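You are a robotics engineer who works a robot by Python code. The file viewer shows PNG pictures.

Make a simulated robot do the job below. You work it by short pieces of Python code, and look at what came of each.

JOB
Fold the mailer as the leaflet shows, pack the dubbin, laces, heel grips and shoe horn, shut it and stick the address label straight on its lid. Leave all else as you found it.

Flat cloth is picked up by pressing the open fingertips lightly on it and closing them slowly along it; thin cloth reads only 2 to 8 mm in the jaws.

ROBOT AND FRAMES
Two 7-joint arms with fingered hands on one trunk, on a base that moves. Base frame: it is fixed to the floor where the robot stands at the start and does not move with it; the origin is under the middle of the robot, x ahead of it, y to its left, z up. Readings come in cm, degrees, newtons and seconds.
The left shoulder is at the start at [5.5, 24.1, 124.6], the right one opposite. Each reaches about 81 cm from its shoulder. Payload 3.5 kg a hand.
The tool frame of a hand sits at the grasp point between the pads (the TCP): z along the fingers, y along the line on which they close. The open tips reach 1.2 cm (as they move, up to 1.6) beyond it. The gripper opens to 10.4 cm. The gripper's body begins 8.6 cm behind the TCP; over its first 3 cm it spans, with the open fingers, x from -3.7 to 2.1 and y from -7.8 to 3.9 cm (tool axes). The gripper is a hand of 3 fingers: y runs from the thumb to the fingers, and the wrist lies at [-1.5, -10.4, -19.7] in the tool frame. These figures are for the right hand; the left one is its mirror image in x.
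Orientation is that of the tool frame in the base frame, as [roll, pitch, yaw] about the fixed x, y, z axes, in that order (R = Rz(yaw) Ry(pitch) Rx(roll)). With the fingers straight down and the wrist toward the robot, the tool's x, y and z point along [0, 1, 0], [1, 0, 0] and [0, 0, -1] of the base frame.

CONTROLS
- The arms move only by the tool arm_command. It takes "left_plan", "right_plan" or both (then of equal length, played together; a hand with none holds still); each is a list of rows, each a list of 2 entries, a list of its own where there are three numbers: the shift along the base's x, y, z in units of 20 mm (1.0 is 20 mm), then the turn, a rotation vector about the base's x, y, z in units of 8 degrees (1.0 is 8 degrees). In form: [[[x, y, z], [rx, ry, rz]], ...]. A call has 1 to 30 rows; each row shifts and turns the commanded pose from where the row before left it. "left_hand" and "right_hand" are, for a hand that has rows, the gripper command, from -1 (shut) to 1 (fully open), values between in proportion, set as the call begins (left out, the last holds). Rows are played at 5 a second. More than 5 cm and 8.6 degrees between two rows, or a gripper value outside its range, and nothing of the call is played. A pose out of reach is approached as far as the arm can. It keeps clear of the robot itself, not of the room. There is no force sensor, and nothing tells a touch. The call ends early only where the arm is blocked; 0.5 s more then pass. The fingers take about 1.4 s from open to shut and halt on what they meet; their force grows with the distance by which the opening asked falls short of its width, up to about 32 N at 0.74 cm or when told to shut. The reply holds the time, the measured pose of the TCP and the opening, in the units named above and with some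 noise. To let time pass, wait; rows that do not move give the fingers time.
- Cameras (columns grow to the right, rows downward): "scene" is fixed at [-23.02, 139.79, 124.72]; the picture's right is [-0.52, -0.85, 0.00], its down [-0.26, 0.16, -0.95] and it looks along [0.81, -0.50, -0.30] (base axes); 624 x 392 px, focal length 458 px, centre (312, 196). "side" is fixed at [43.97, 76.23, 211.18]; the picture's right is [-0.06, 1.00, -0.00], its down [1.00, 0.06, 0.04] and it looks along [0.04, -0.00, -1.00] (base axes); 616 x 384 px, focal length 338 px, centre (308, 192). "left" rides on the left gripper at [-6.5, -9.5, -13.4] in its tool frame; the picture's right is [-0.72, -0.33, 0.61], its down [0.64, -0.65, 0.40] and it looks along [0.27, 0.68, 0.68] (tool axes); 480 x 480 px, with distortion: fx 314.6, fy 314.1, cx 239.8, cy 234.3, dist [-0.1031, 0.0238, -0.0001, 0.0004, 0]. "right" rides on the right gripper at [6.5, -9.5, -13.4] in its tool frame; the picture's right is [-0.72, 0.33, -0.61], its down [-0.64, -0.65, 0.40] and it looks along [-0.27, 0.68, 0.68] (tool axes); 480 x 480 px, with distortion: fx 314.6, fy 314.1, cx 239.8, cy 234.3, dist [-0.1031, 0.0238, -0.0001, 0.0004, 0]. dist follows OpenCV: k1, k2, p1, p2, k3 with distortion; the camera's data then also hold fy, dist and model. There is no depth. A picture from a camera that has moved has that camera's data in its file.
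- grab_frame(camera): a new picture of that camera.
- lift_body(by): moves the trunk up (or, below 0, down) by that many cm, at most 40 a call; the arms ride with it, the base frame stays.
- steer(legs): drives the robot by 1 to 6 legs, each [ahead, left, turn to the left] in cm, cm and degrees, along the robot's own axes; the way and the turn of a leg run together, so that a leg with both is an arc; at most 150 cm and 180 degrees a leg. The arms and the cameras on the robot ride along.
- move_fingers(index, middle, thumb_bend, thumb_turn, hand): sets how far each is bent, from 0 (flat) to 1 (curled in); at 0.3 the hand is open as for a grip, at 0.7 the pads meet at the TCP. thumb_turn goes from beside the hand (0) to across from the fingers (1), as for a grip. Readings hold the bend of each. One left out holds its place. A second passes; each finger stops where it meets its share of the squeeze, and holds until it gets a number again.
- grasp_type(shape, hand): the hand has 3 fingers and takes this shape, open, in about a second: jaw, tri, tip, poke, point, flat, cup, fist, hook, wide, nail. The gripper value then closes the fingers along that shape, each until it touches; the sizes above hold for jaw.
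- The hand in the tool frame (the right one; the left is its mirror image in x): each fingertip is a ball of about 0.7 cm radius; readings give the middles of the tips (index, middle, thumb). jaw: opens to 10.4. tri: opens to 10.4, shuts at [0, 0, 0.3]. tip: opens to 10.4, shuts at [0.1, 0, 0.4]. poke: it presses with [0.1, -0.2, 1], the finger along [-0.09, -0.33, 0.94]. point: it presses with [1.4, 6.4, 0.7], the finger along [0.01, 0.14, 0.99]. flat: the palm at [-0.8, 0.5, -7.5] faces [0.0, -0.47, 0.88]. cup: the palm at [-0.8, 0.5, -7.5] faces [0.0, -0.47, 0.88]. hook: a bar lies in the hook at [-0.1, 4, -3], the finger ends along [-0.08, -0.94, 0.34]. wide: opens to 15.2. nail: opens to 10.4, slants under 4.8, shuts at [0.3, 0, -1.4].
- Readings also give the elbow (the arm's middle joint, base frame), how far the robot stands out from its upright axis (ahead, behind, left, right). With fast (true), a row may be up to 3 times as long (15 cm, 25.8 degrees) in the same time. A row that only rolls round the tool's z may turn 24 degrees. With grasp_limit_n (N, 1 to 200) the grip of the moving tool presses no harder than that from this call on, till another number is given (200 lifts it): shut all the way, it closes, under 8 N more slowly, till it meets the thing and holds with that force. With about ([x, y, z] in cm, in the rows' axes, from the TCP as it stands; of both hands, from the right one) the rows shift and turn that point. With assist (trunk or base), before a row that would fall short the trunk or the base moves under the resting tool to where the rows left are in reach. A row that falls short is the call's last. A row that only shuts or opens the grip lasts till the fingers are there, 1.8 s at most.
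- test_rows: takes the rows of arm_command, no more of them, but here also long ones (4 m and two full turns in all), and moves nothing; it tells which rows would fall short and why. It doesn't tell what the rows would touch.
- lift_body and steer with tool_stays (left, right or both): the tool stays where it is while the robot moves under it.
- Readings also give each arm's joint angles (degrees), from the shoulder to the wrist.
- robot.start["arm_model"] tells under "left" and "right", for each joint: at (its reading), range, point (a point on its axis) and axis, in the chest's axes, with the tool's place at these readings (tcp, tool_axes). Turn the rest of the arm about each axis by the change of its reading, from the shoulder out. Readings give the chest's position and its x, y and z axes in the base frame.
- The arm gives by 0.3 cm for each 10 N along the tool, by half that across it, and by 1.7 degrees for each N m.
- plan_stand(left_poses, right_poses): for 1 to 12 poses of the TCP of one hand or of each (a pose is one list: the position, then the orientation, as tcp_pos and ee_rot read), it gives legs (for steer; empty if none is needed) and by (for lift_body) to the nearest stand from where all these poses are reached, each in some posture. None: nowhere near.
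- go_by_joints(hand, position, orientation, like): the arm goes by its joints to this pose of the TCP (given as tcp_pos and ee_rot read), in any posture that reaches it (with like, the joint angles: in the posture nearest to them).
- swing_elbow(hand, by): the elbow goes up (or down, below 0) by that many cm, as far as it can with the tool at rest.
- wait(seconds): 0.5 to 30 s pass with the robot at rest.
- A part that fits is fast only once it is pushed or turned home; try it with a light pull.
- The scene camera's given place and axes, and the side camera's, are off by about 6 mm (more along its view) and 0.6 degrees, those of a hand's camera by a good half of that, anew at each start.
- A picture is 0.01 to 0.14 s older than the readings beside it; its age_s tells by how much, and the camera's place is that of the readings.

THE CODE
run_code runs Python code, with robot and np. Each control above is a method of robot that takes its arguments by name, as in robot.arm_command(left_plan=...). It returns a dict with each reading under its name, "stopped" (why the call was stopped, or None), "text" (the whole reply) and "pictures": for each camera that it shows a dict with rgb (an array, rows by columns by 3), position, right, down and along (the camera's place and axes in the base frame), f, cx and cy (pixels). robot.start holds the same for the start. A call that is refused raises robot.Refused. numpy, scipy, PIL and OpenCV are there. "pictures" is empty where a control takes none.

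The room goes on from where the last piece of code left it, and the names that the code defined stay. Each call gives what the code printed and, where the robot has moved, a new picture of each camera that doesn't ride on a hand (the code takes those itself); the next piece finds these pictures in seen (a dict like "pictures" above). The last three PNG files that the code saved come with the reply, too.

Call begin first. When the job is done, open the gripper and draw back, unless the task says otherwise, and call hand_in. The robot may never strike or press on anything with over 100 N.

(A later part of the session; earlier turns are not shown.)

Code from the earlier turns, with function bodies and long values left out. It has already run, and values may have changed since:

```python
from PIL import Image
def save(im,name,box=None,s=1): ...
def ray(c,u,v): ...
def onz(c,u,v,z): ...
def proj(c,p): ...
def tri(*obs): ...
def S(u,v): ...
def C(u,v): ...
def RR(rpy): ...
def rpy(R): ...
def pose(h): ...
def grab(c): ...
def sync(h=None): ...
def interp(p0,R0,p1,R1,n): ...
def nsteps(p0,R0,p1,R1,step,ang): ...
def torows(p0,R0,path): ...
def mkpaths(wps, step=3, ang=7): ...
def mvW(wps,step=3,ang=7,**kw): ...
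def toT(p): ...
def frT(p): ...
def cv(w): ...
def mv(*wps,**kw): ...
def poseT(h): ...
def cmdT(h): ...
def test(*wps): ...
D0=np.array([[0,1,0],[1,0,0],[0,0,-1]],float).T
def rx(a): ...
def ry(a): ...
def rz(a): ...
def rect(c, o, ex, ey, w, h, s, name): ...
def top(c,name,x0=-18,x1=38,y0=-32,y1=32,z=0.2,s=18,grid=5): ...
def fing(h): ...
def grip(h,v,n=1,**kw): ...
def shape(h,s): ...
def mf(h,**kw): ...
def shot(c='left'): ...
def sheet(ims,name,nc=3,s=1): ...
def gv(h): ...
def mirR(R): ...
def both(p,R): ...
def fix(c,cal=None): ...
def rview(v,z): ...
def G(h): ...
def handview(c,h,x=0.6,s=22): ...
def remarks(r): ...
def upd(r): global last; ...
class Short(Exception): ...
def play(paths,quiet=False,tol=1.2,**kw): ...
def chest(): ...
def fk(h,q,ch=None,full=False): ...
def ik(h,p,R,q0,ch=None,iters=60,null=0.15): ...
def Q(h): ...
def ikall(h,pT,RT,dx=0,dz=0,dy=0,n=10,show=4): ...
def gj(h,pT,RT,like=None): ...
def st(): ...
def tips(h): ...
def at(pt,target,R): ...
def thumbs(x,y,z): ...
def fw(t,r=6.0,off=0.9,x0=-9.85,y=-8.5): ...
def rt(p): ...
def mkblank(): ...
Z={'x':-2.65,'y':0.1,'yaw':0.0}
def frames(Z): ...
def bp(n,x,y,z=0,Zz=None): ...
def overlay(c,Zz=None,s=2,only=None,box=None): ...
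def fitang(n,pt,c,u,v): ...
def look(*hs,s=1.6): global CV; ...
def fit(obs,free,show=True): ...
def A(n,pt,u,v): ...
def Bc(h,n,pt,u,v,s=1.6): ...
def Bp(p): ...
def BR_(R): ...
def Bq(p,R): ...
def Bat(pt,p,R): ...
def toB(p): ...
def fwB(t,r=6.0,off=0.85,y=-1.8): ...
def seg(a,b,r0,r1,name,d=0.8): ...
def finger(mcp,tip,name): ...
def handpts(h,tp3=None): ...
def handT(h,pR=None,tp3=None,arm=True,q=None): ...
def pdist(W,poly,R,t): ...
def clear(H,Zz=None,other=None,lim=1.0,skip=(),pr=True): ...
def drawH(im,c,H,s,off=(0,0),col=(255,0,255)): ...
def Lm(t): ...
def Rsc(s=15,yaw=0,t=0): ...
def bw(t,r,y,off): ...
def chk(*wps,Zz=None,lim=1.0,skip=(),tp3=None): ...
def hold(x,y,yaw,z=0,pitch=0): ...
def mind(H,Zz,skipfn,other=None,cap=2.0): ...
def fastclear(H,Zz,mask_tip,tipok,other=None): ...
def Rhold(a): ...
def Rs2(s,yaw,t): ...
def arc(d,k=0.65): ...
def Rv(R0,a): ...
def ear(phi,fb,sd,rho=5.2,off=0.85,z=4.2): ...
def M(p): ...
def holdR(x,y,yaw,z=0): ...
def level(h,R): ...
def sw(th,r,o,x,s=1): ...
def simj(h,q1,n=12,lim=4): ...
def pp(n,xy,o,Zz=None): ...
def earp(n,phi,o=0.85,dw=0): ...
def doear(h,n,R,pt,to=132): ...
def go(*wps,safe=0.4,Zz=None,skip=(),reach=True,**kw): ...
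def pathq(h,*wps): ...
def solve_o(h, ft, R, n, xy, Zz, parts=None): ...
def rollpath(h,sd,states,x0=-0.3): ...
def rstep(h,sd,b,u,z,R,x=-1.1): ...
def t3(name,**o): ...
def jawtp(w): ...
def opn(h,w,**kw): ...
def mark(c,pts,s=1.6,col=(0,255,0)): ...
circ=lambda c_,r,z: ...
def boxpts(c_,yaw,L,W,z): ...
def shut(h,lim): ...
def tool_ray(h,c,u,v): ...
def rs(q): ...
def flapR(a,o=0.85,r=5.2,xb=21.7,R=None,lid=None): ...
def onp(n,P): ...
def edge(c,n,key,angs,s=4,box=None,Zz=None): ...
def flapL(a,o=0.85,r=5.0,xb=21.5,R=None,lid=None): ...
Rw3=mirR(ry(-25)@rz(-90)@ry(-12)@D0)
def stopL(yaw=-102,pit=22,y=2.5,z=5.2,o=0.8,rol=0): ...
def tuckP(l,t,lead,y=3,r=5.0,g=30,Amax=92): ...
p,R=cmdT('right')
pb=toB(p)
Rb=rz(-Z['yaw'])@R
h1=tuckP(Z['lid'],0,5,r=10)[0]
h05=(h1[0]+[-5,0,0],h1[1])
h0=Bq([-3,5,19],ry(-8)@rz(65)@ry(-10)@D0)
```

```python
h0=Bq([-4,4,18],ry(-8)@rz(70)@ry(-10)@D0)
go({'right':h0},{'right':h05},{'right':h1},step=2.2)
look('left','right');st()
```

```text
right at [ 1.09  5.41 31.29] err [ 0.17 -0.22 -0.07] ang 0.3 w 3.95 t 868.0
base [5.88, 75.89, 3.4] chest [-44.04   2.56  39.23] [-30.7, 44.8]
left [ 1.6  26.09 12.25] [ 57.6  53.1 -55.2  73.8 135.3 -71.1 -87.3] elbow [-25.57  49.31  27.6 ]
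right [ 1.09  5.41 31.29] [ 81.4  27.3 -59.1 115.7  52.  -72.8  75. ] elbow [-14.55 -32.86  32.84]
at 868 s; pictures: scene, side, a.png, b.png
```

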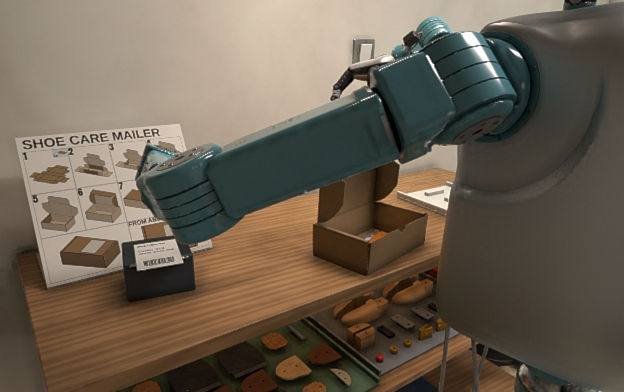

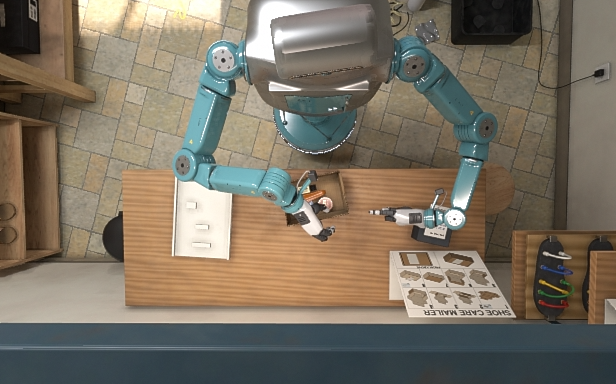

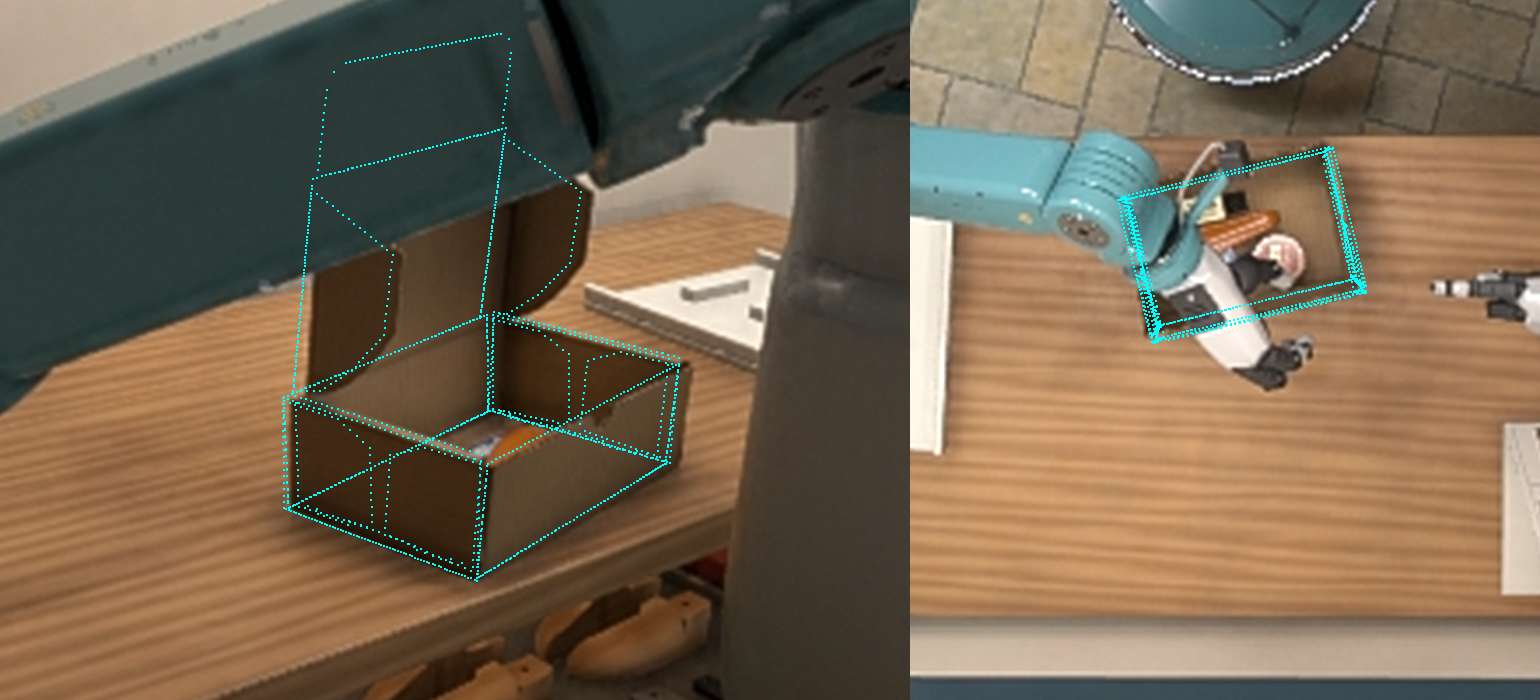

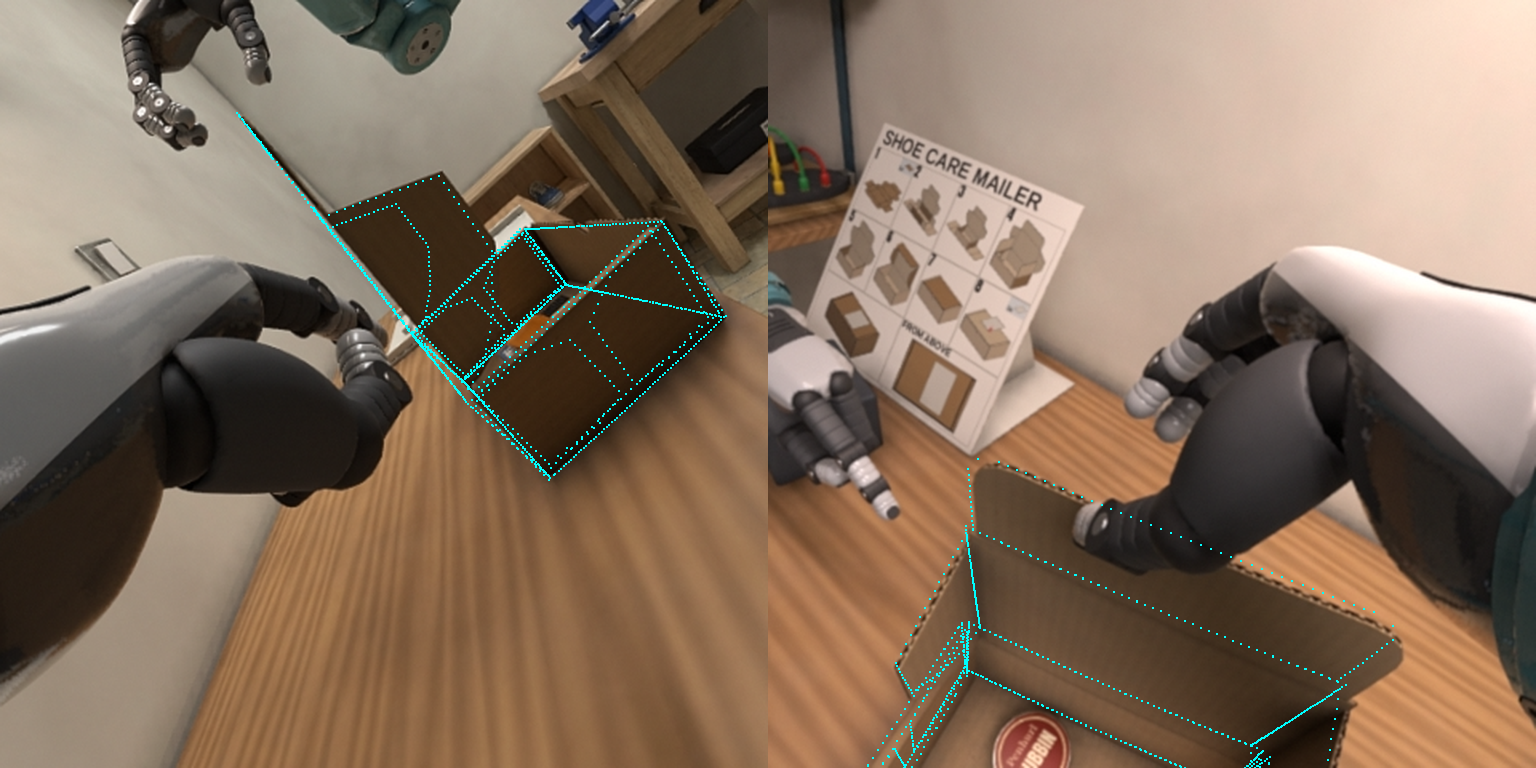

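```python
Z.update(y=1.5,yaw=13.3,x=-3.4)
s0=stopL(-104,22,y=13,z=8,o=3.0,rol=3);s1=stopL(-104,22,y=2.5,z=5.3,o=2.2,rol=3);s2=stopL(-104,22,y=2.5,z=5.3,o=0.85,rol=3)
chk({'left':s0},{'left':s1},lim=2.5)
go({'left':s0},{'left':s1},step=2)
mv({'left':s2},step=0.4)
look('left','right');st()
```

```text
chk n 7 {'l:idxT/B': (1.3, 6), 'l:idx2/lid': (1.5, 6), 'l:idx2/B': (1.5, 6), 'l:idxT/lid': (1.7, 5), 'l:idx1/lid': (1.8, 6), 'l:idx1/B': (1.9, 6), 'l:idxT/eBL': (2.0, 3), 'l:idxT/dL': (2.0, 3), 'l:thT/B': (2.0, 6), 'l:th2/B': (2.1, 6), 'l:thT/lid': (2.1, 6), 'l:th2/eBL': (2.3, 5), 'l:idxT/sL': (2.4, 3), 'l:idx2/dL': (2.4, 4), 'l:thT/eBL': (2.4, 5), 'l:thT/dL': (2.4, 5), 'l:th2/sL': (2.5, 5)} margin {'left': 33} err {'left': np.float64(0.0)}
left at [ 6.97 11.96  2.72] err [ 0.09  0.01 -0.06] ang 0.6 w 0.02 t 870.8
left at [ 5.44 11.56  2.75] err [-0.14 -0.09 -0.11] ang 0.3 w 0.02 t 872.0
base [5.88, 75.89, 3.4] chest [-44.05   2.56  39.26] [-30.7, 44.8]
left [ 5.44 11.56  2.75] [ 63.5  23.1 -64.1  48.6 121.2 -68.8 -88.4] elbow [-17.64  36.06  24.35]
right [ 1.06  5.41 31.24] [ 81.3  27.3 -59.2 115.8  51.8 -72.7  75.1] elbow [-14.65 -33.09  32.7 ]
at 872 s; pictures: scene, side, a.png, b.png
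```

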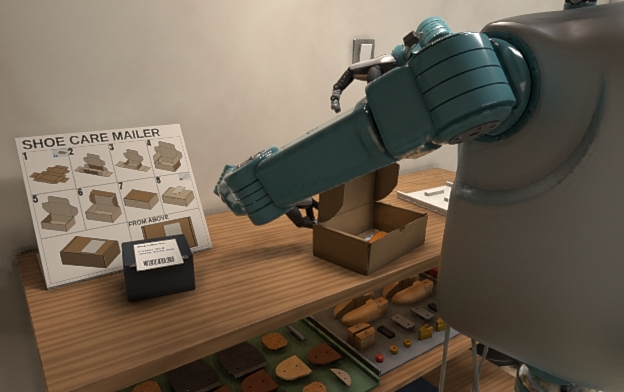

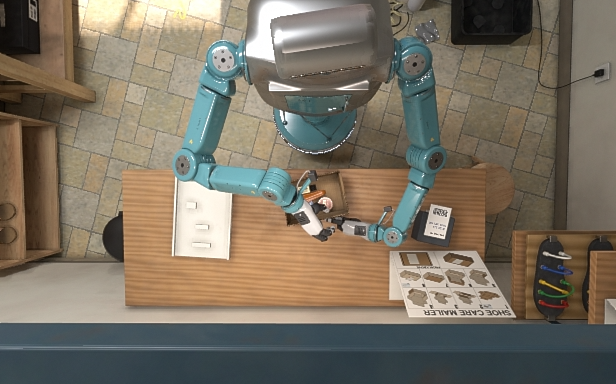

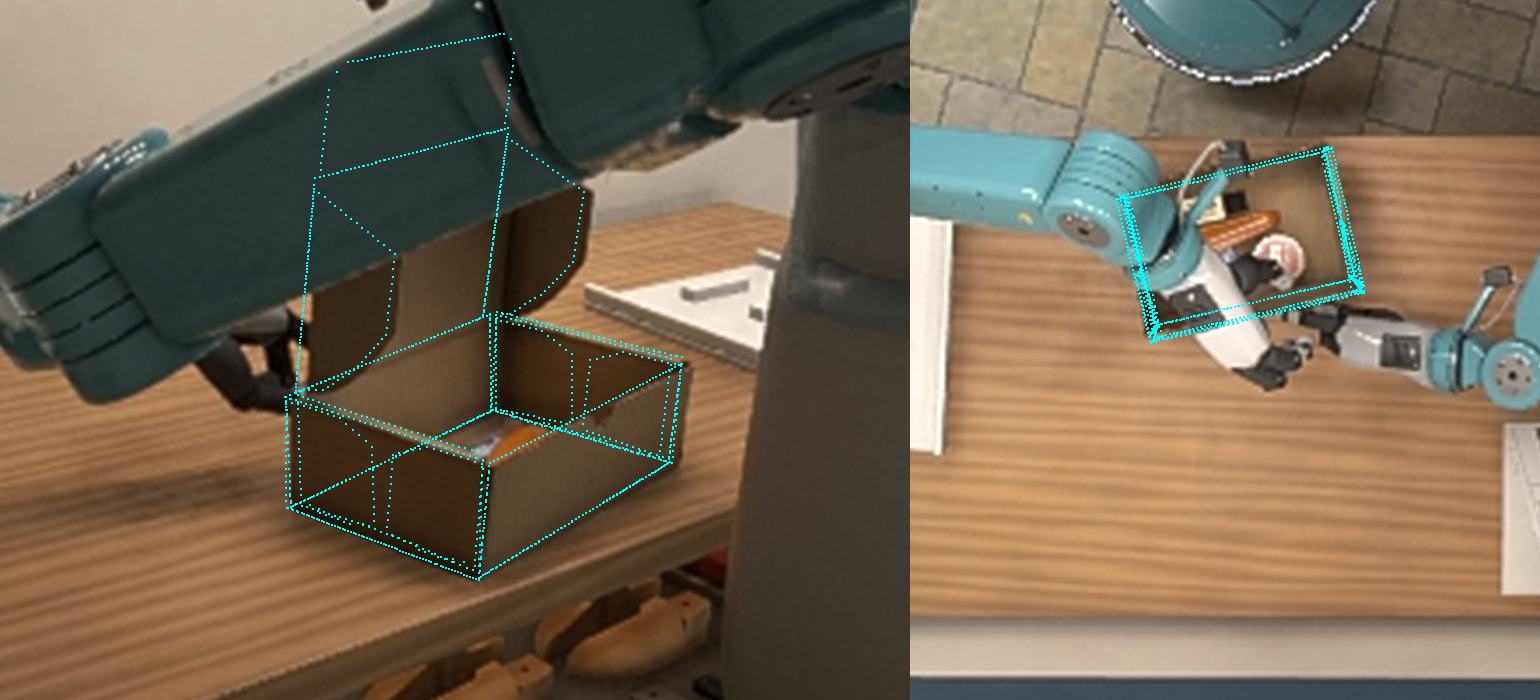

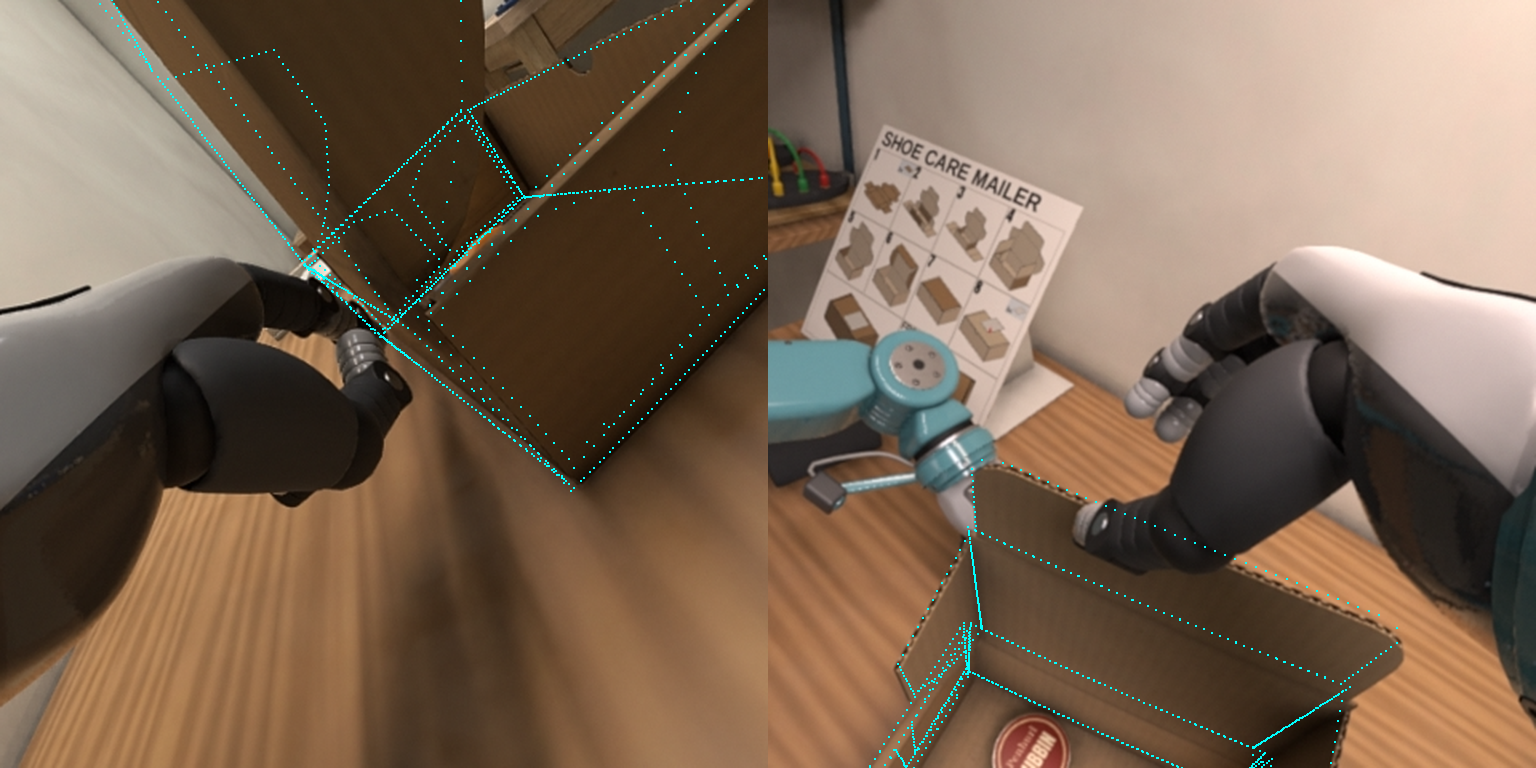

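```python
def zoom(c,box,s,gain=1.0):
    im=np.clip(255*(c['rgb']/255.)**(1/gain),0,255).astype(np.uint8)
    return np.array(Image.fromarray(im).crop(box).resize((int((box[2]-box[0])*s),int((box[3]-box[1])*s)),Image.LANCZOS))
Image.fromarray(zoom(CV['left'],(120,60,420,330),4,1.7)).save('d.png')
```

```text
at 872 s; pictures: d.png
```

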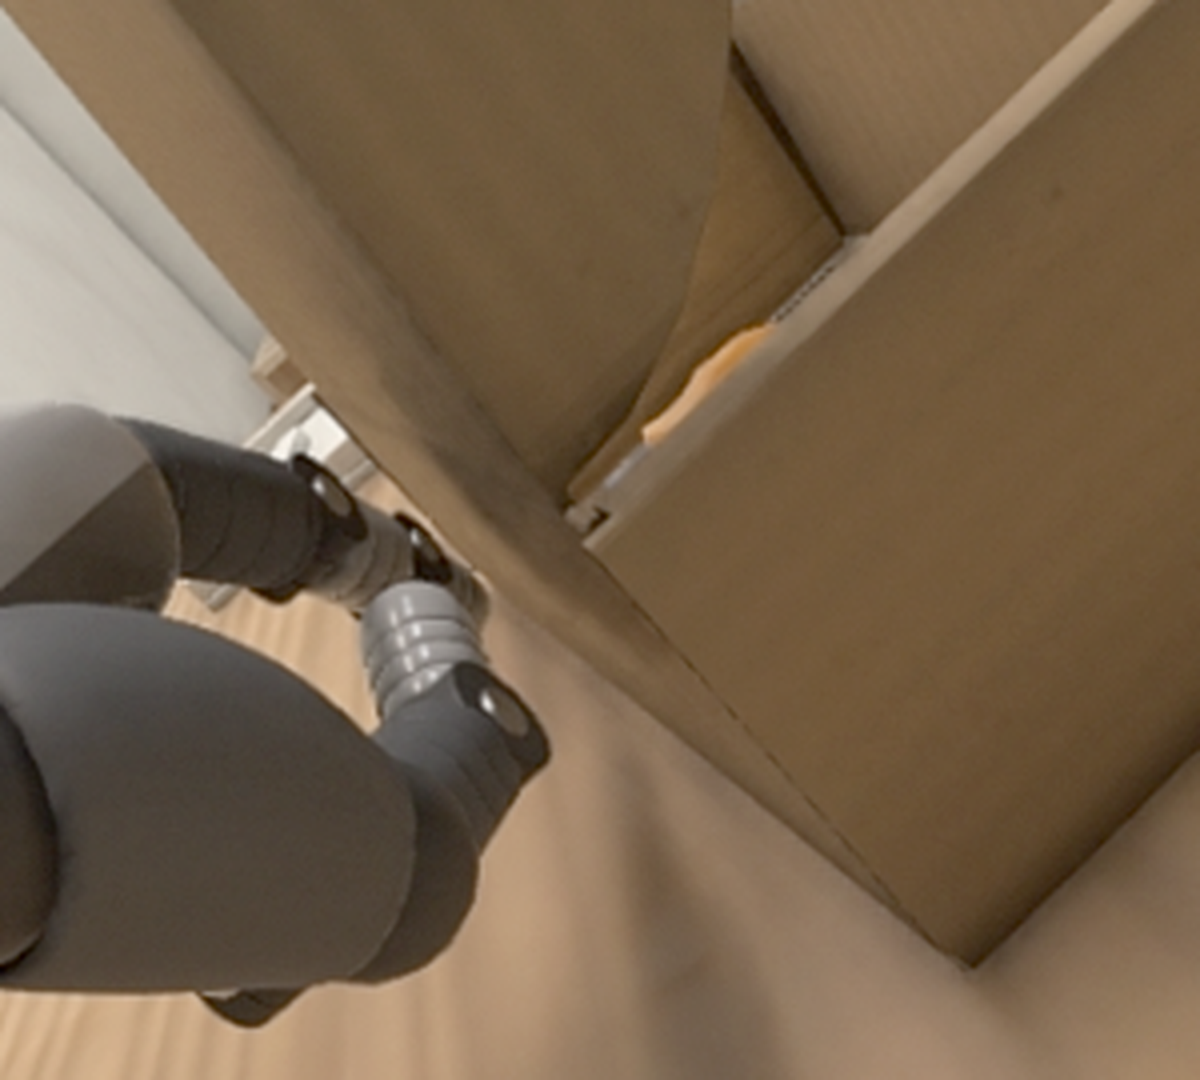

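```python
def Zc(h,n,pt,u,v,box,s): return (CV[h],n,pt,np.array([box[0]+u/s-.5,box[1]+v/s-.5]))
bx=(120,60)
Z.update(B=89.5,lid=6.5)
fit([Zc('left','B',(14.45,11),583,545,bx,4),Zc('left','floor',(7.15,11.25),970,967,bx,4),Zc('left','floor',(7.15,-11.25),484,587,bx,4),Zc('left','B',(14.45,-11),315,395,bx,4),
 A('floor',(-7.15,11.25),481,578),A('floor',(7.15,11.25),292,511),A('floor',(-7.15,-11.25),679,467),Bc('right','tuck',(35.05,-8),1375,620),Bc('right','tuck',(35.05,8),1000,463),Bc('right','tuck',(28.35,-9.65),1345,693),Bc('right','tuck',(28.35,9.65),975,531),Bc('right','B',(14.45,-10.1),1256,752),Bc('right','B',(14.45,10.1),984,630)],['x','y','yaw','B','lid','tuck'])
print(onp('B',tips('left')[0]),onp('B',tips('left')[2]))
look('left','right')
```

```text
{'x': -3.8, 'y': 1.52, 'yaw': 12.51, 'B': 88.47, 'lid': 5.97, 'tuck': 0.79} res [2.  0.3 0.6 3.6 1.4 0.5 1.  2.6 0.5 2.9 0.8 6.  4.8]
[12.37  2.47 -1.23] [13.66  6.39 -1.93]
at 872 s; pictures: a.png, b.png
```

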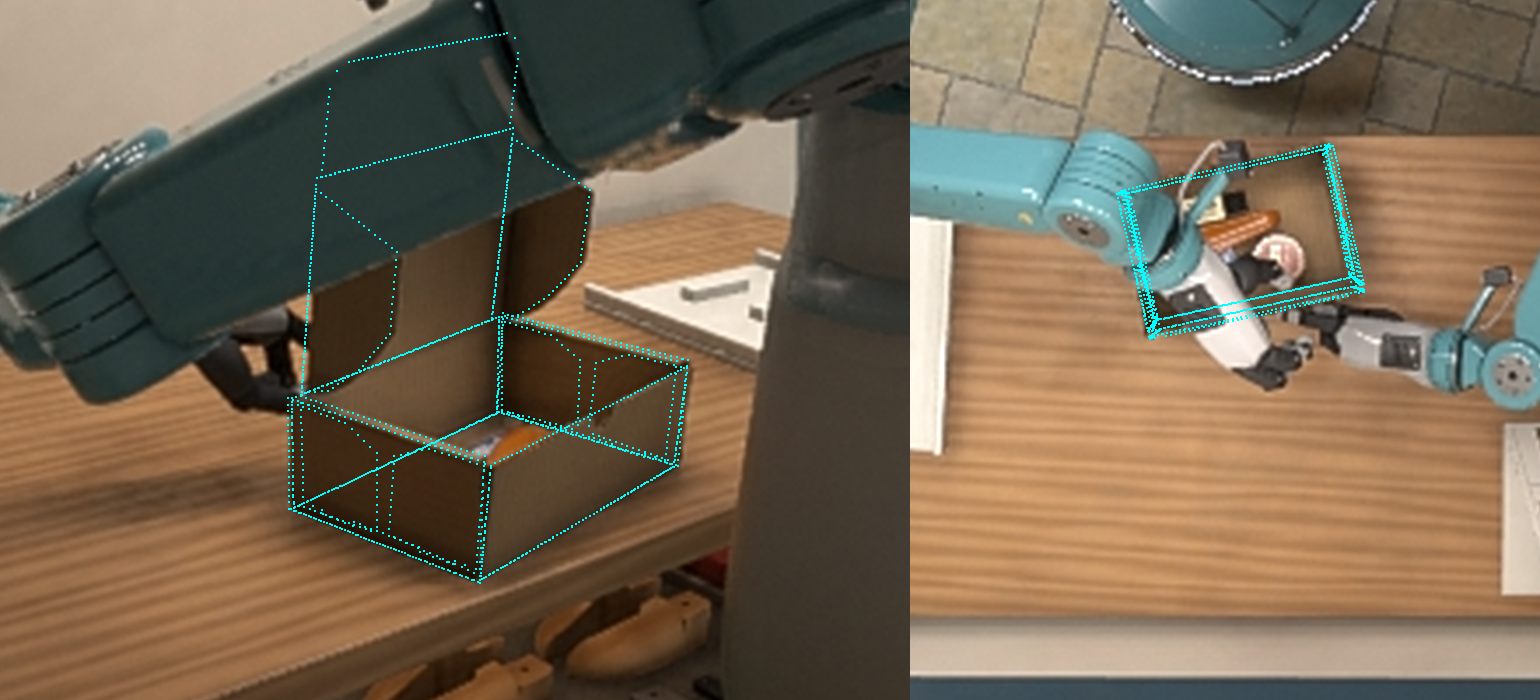

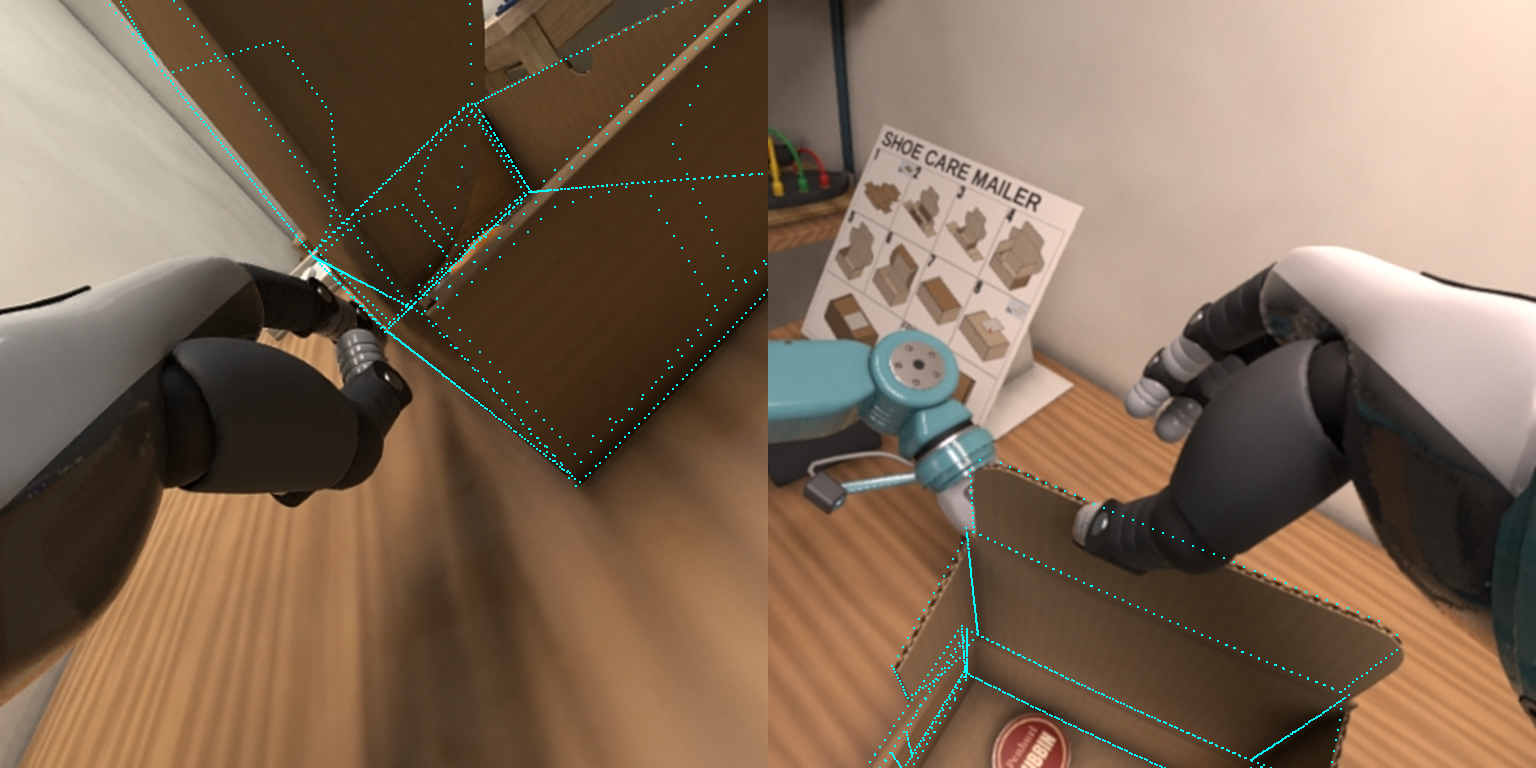

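```python
s2=stopL(-103,22,y=2.5,z=5.3,o=0.8,rol=3)
mv({'left':s2},step=0.3)
print(onp('B',tips('left')[0]),onp('B',tips('left')[2]))
h2=tuckP(Z['lid'],0.8,5,r=4.9)[0]
go({'right':h2},step=1.2)
shut('right',22)
print([onp('tuck',t) for t in tips('right')])
look('left','right');st()
```

```text
left at [ 4.98 11.41  2.91] err [-0.01 -0.1   0.01] ang 0.5 w 0.02 t 872.8
[12.52  2.43 -0.74] [13.8   6.35 -1.45]
right at [ 1.25  5.34 26.41] err [ 0.03 -0.21  0.07] ang 0.3 w 3.95 t 874.3
shut ('jaw', 0.0, [0.7, 0.71, 0.68, 1.0], [[0.56, 0.28, 0.44], [-1.09, 0.29, 0.23], [0.01, -0.87, 0.18]])
[array([33.46,  3.34, -0.25]), array([32.81,  1.81, -0.31]), array([33.3 ,  2.74,  0.89])]
base [5.88, 75.89, 3.4] chest [-44.04   2.57  39.21] [-30.7, 44.8]
left [ 4.99 11.44  2.92] [ 62.8  24.4 -64.1  51.8 120.9 -67.6 -86.8] elbow [-17.98  36.62  23.8 ]
right [ 1.25  5.34 26.36] [ 76.   28.8 -63.  116.8  45.6 -68.7  76.9] elbow [-15.55 -33.89  30.1 ]
at 877 s; pictures: scene, side, a.png, b.png
```

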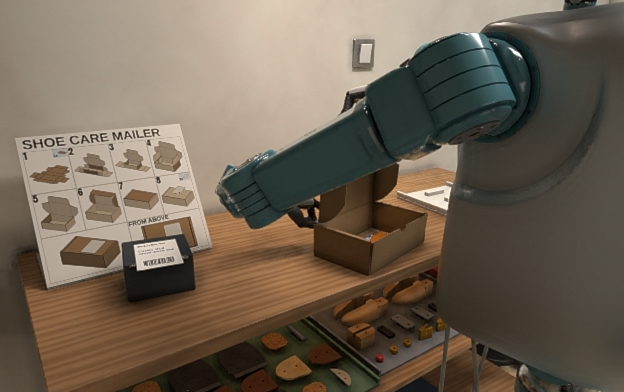

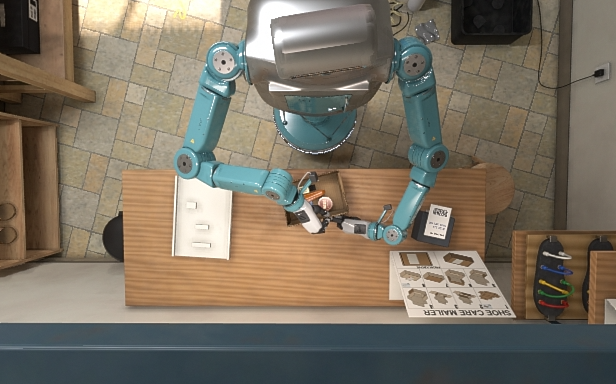

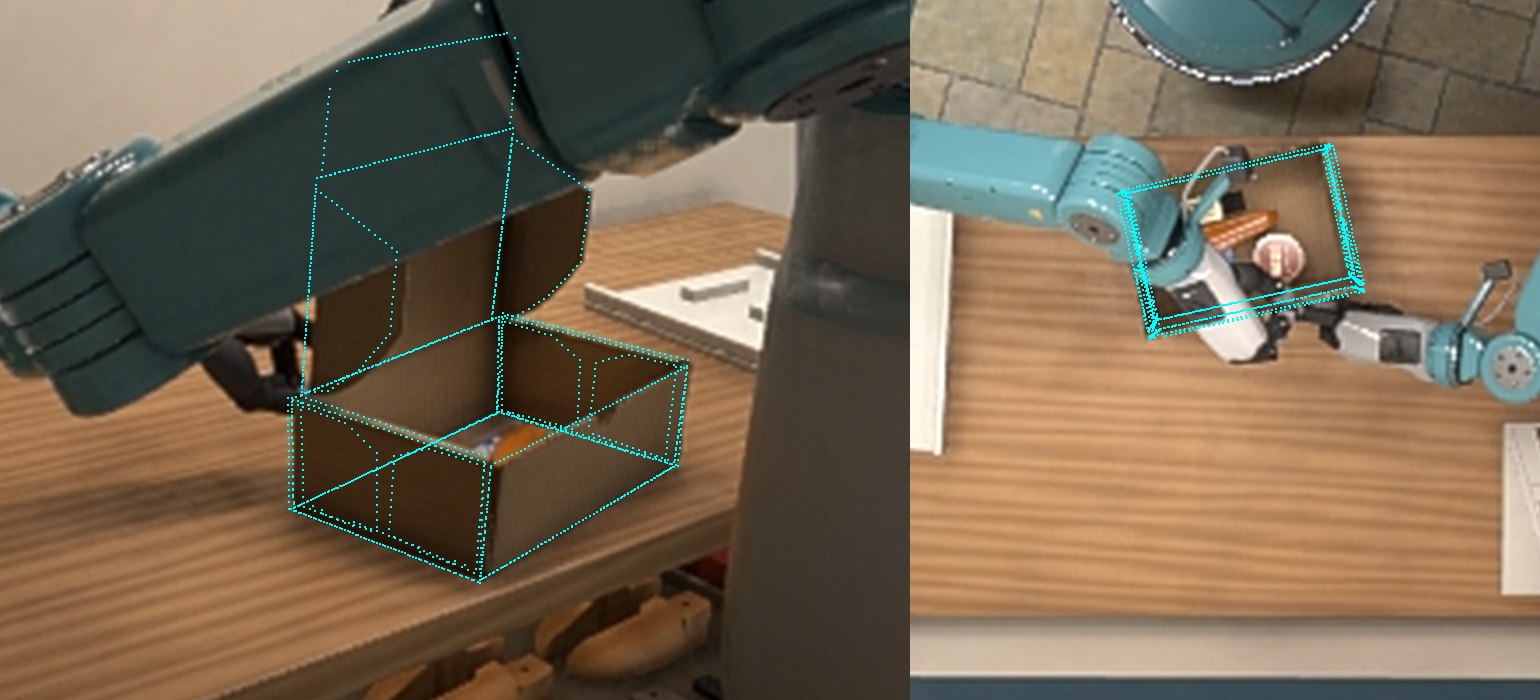

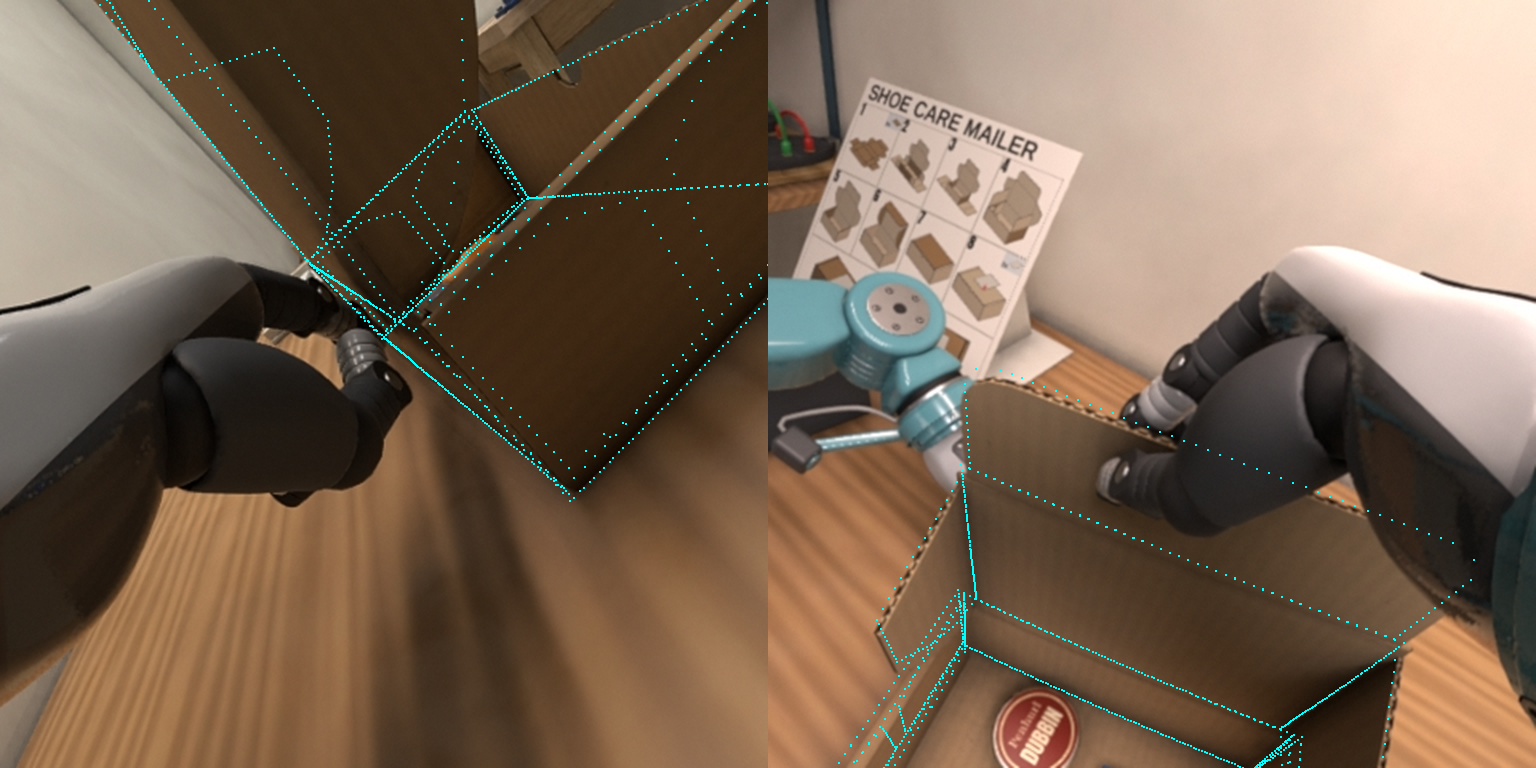

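```python
Z.update(yaw=13.2,x=-3.85,y=1.45)
def tuckP(l,t,lead,y=2.8,r=4.9,g=30,Amax=86):
    Zz=dict(Z,lid=l,tuck=t);A_=min(Amax,Z['B']-90+l+t+lead)
    return at([0,-0.3,0.3],pp('tuck',(28.35+r,y),0,Zz),BR_(ry(-A_)@D0@ry(g))),Zz
print(tuckP(6,1,5)[0][0].round(2),cmdT('right')[0].round(2))
mv(*[{'right':tuckP(*a)[0]} for a in [(6,5,14),(6,12,22),(5,22,25),(3,35,25)]],step=0.5,ang=3)
Z.update(lid=3,tuck=35)
look('left','right');st();print(fing('right'))
```

```text
[ 1.43  5.41 26.39] [ 1.22  5.55 26.34]
right at [-0.57  4.84 25.53] err [-0.   -0.1  -0.04] ang 0.5 w 0.0 t 880.7
base [5.88, 75.89, 3.4] chest [-44.04   2.56  39.23] [-30.7, 44.8]
left [ 5.02 11.46  2.88] [ 62.7  24.6 -64.1  52.3 120.7 -67.1 -86.4] elbow [-18.08  36.71  23.89]
right [-0.57  4.84 25.53] [ 39.5  33.1 -60.  126.8 -35.7 -35.8  87.6] elbow [-26.42 -35.89  17.56]
('jaw', 0.0, [0.7, 0.72, 0.67, 1.0], [[0.56, 0.41, 0.41], [-1.01, 0.18, 0.19], [0.07, -1.03, 0.15]])
at 881 s; pictures: scene, side, a.png, b.png
```

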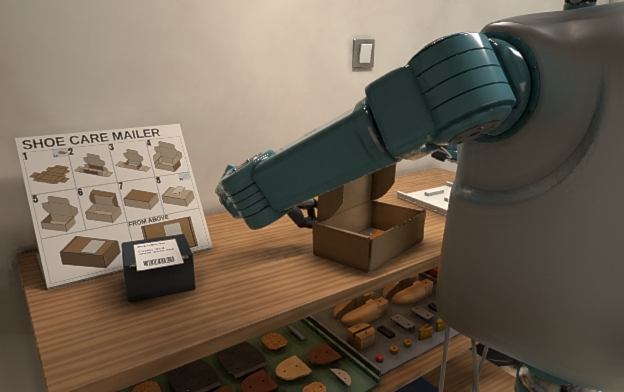

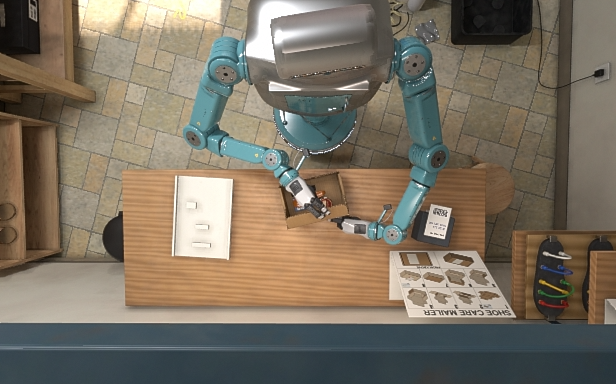

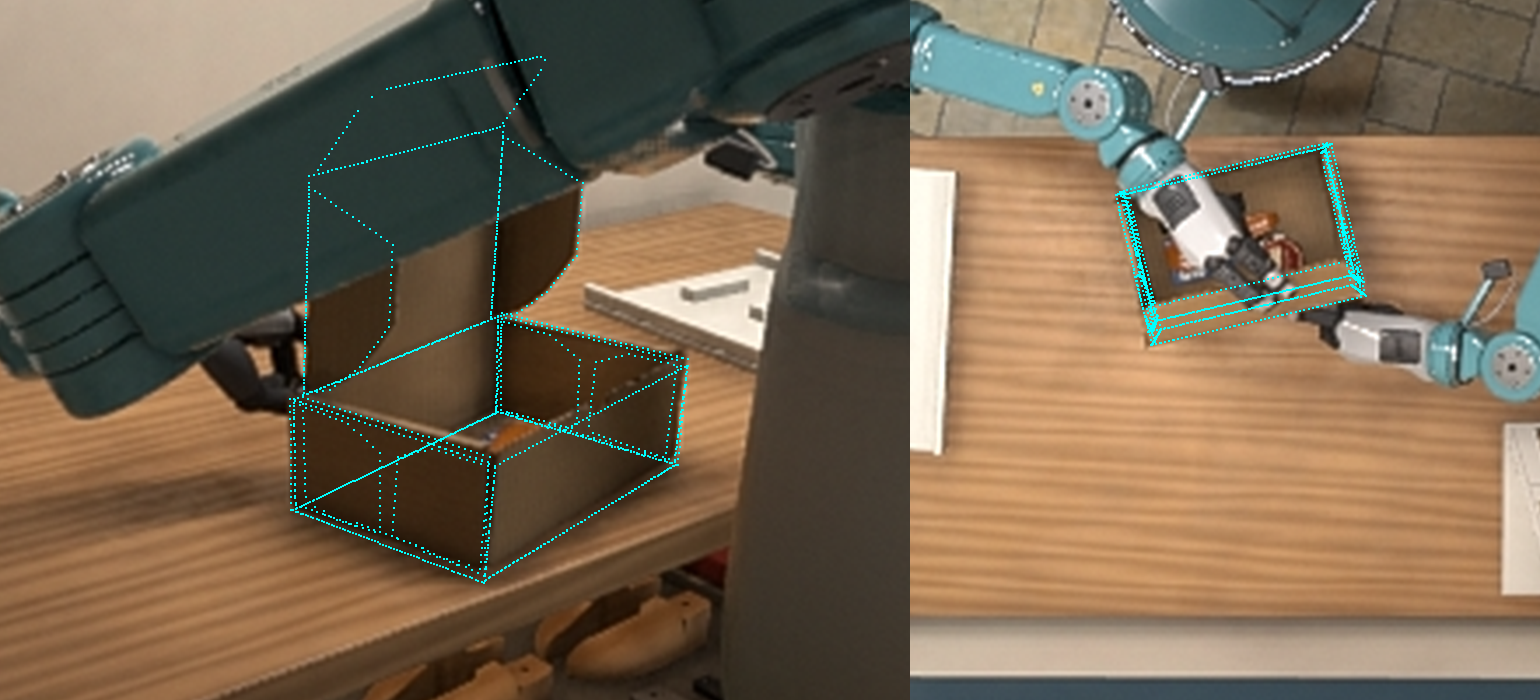

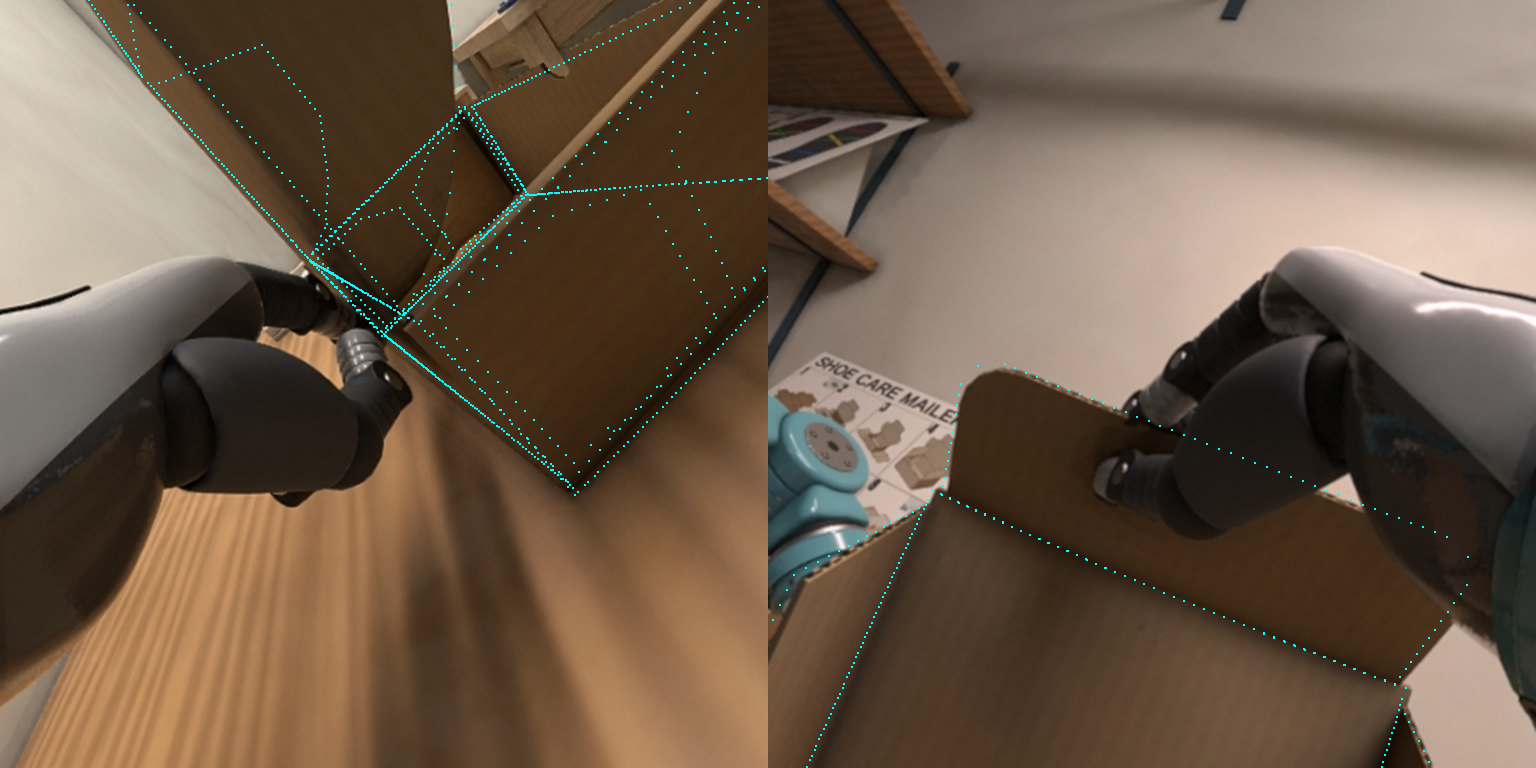

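```python
w=[{'right':tuckP(*a)[0]} for a in [(7,42,20),(8,55,15),(9,70,8)]]
chk(*w,lim=2,skip=('tuck',),Zz=dict(Z,lid=9,tuck=70))
mv(*w,step=0.5,ang=3)
Z.update(lid=9,tuck=70)
look('left','right');st();print(fing('right'))
```

```text
chk n 3 {} margin {'right': 18} err {'right': np.float64(0.0)}
right at [-3.82  3.88 22.71] err [ 0.13 -0.27  0.2 ] ang 0.2 w 0.0 t 883.2
base [5.88, 75.89, 3.4] chest [-44.07   2.55  39.21] [-30.7, 44.8]
left [ 4.96 11.47  2.89] [ 62.7  24.6 -64.2  52.4 120.7 -67.2 -86.5] elbow [-18.08  36.71  23.89]
right [-3.82  3.88 22.71] [  23.8   30.4  -57.7  113.8 -118.5  -33.1  144.7] elbow [-32.8  -34.51  13.3 ]
('jaw', 0.0, [0.69, 0.71, 0.68, 1.0], [[0.56, 0.41, 0.41], [-1.09, 0.42, 0.23], [0.01, -0.81, 0.17]])
at 883 s; pictures: scene, side, a.png, b.png
```

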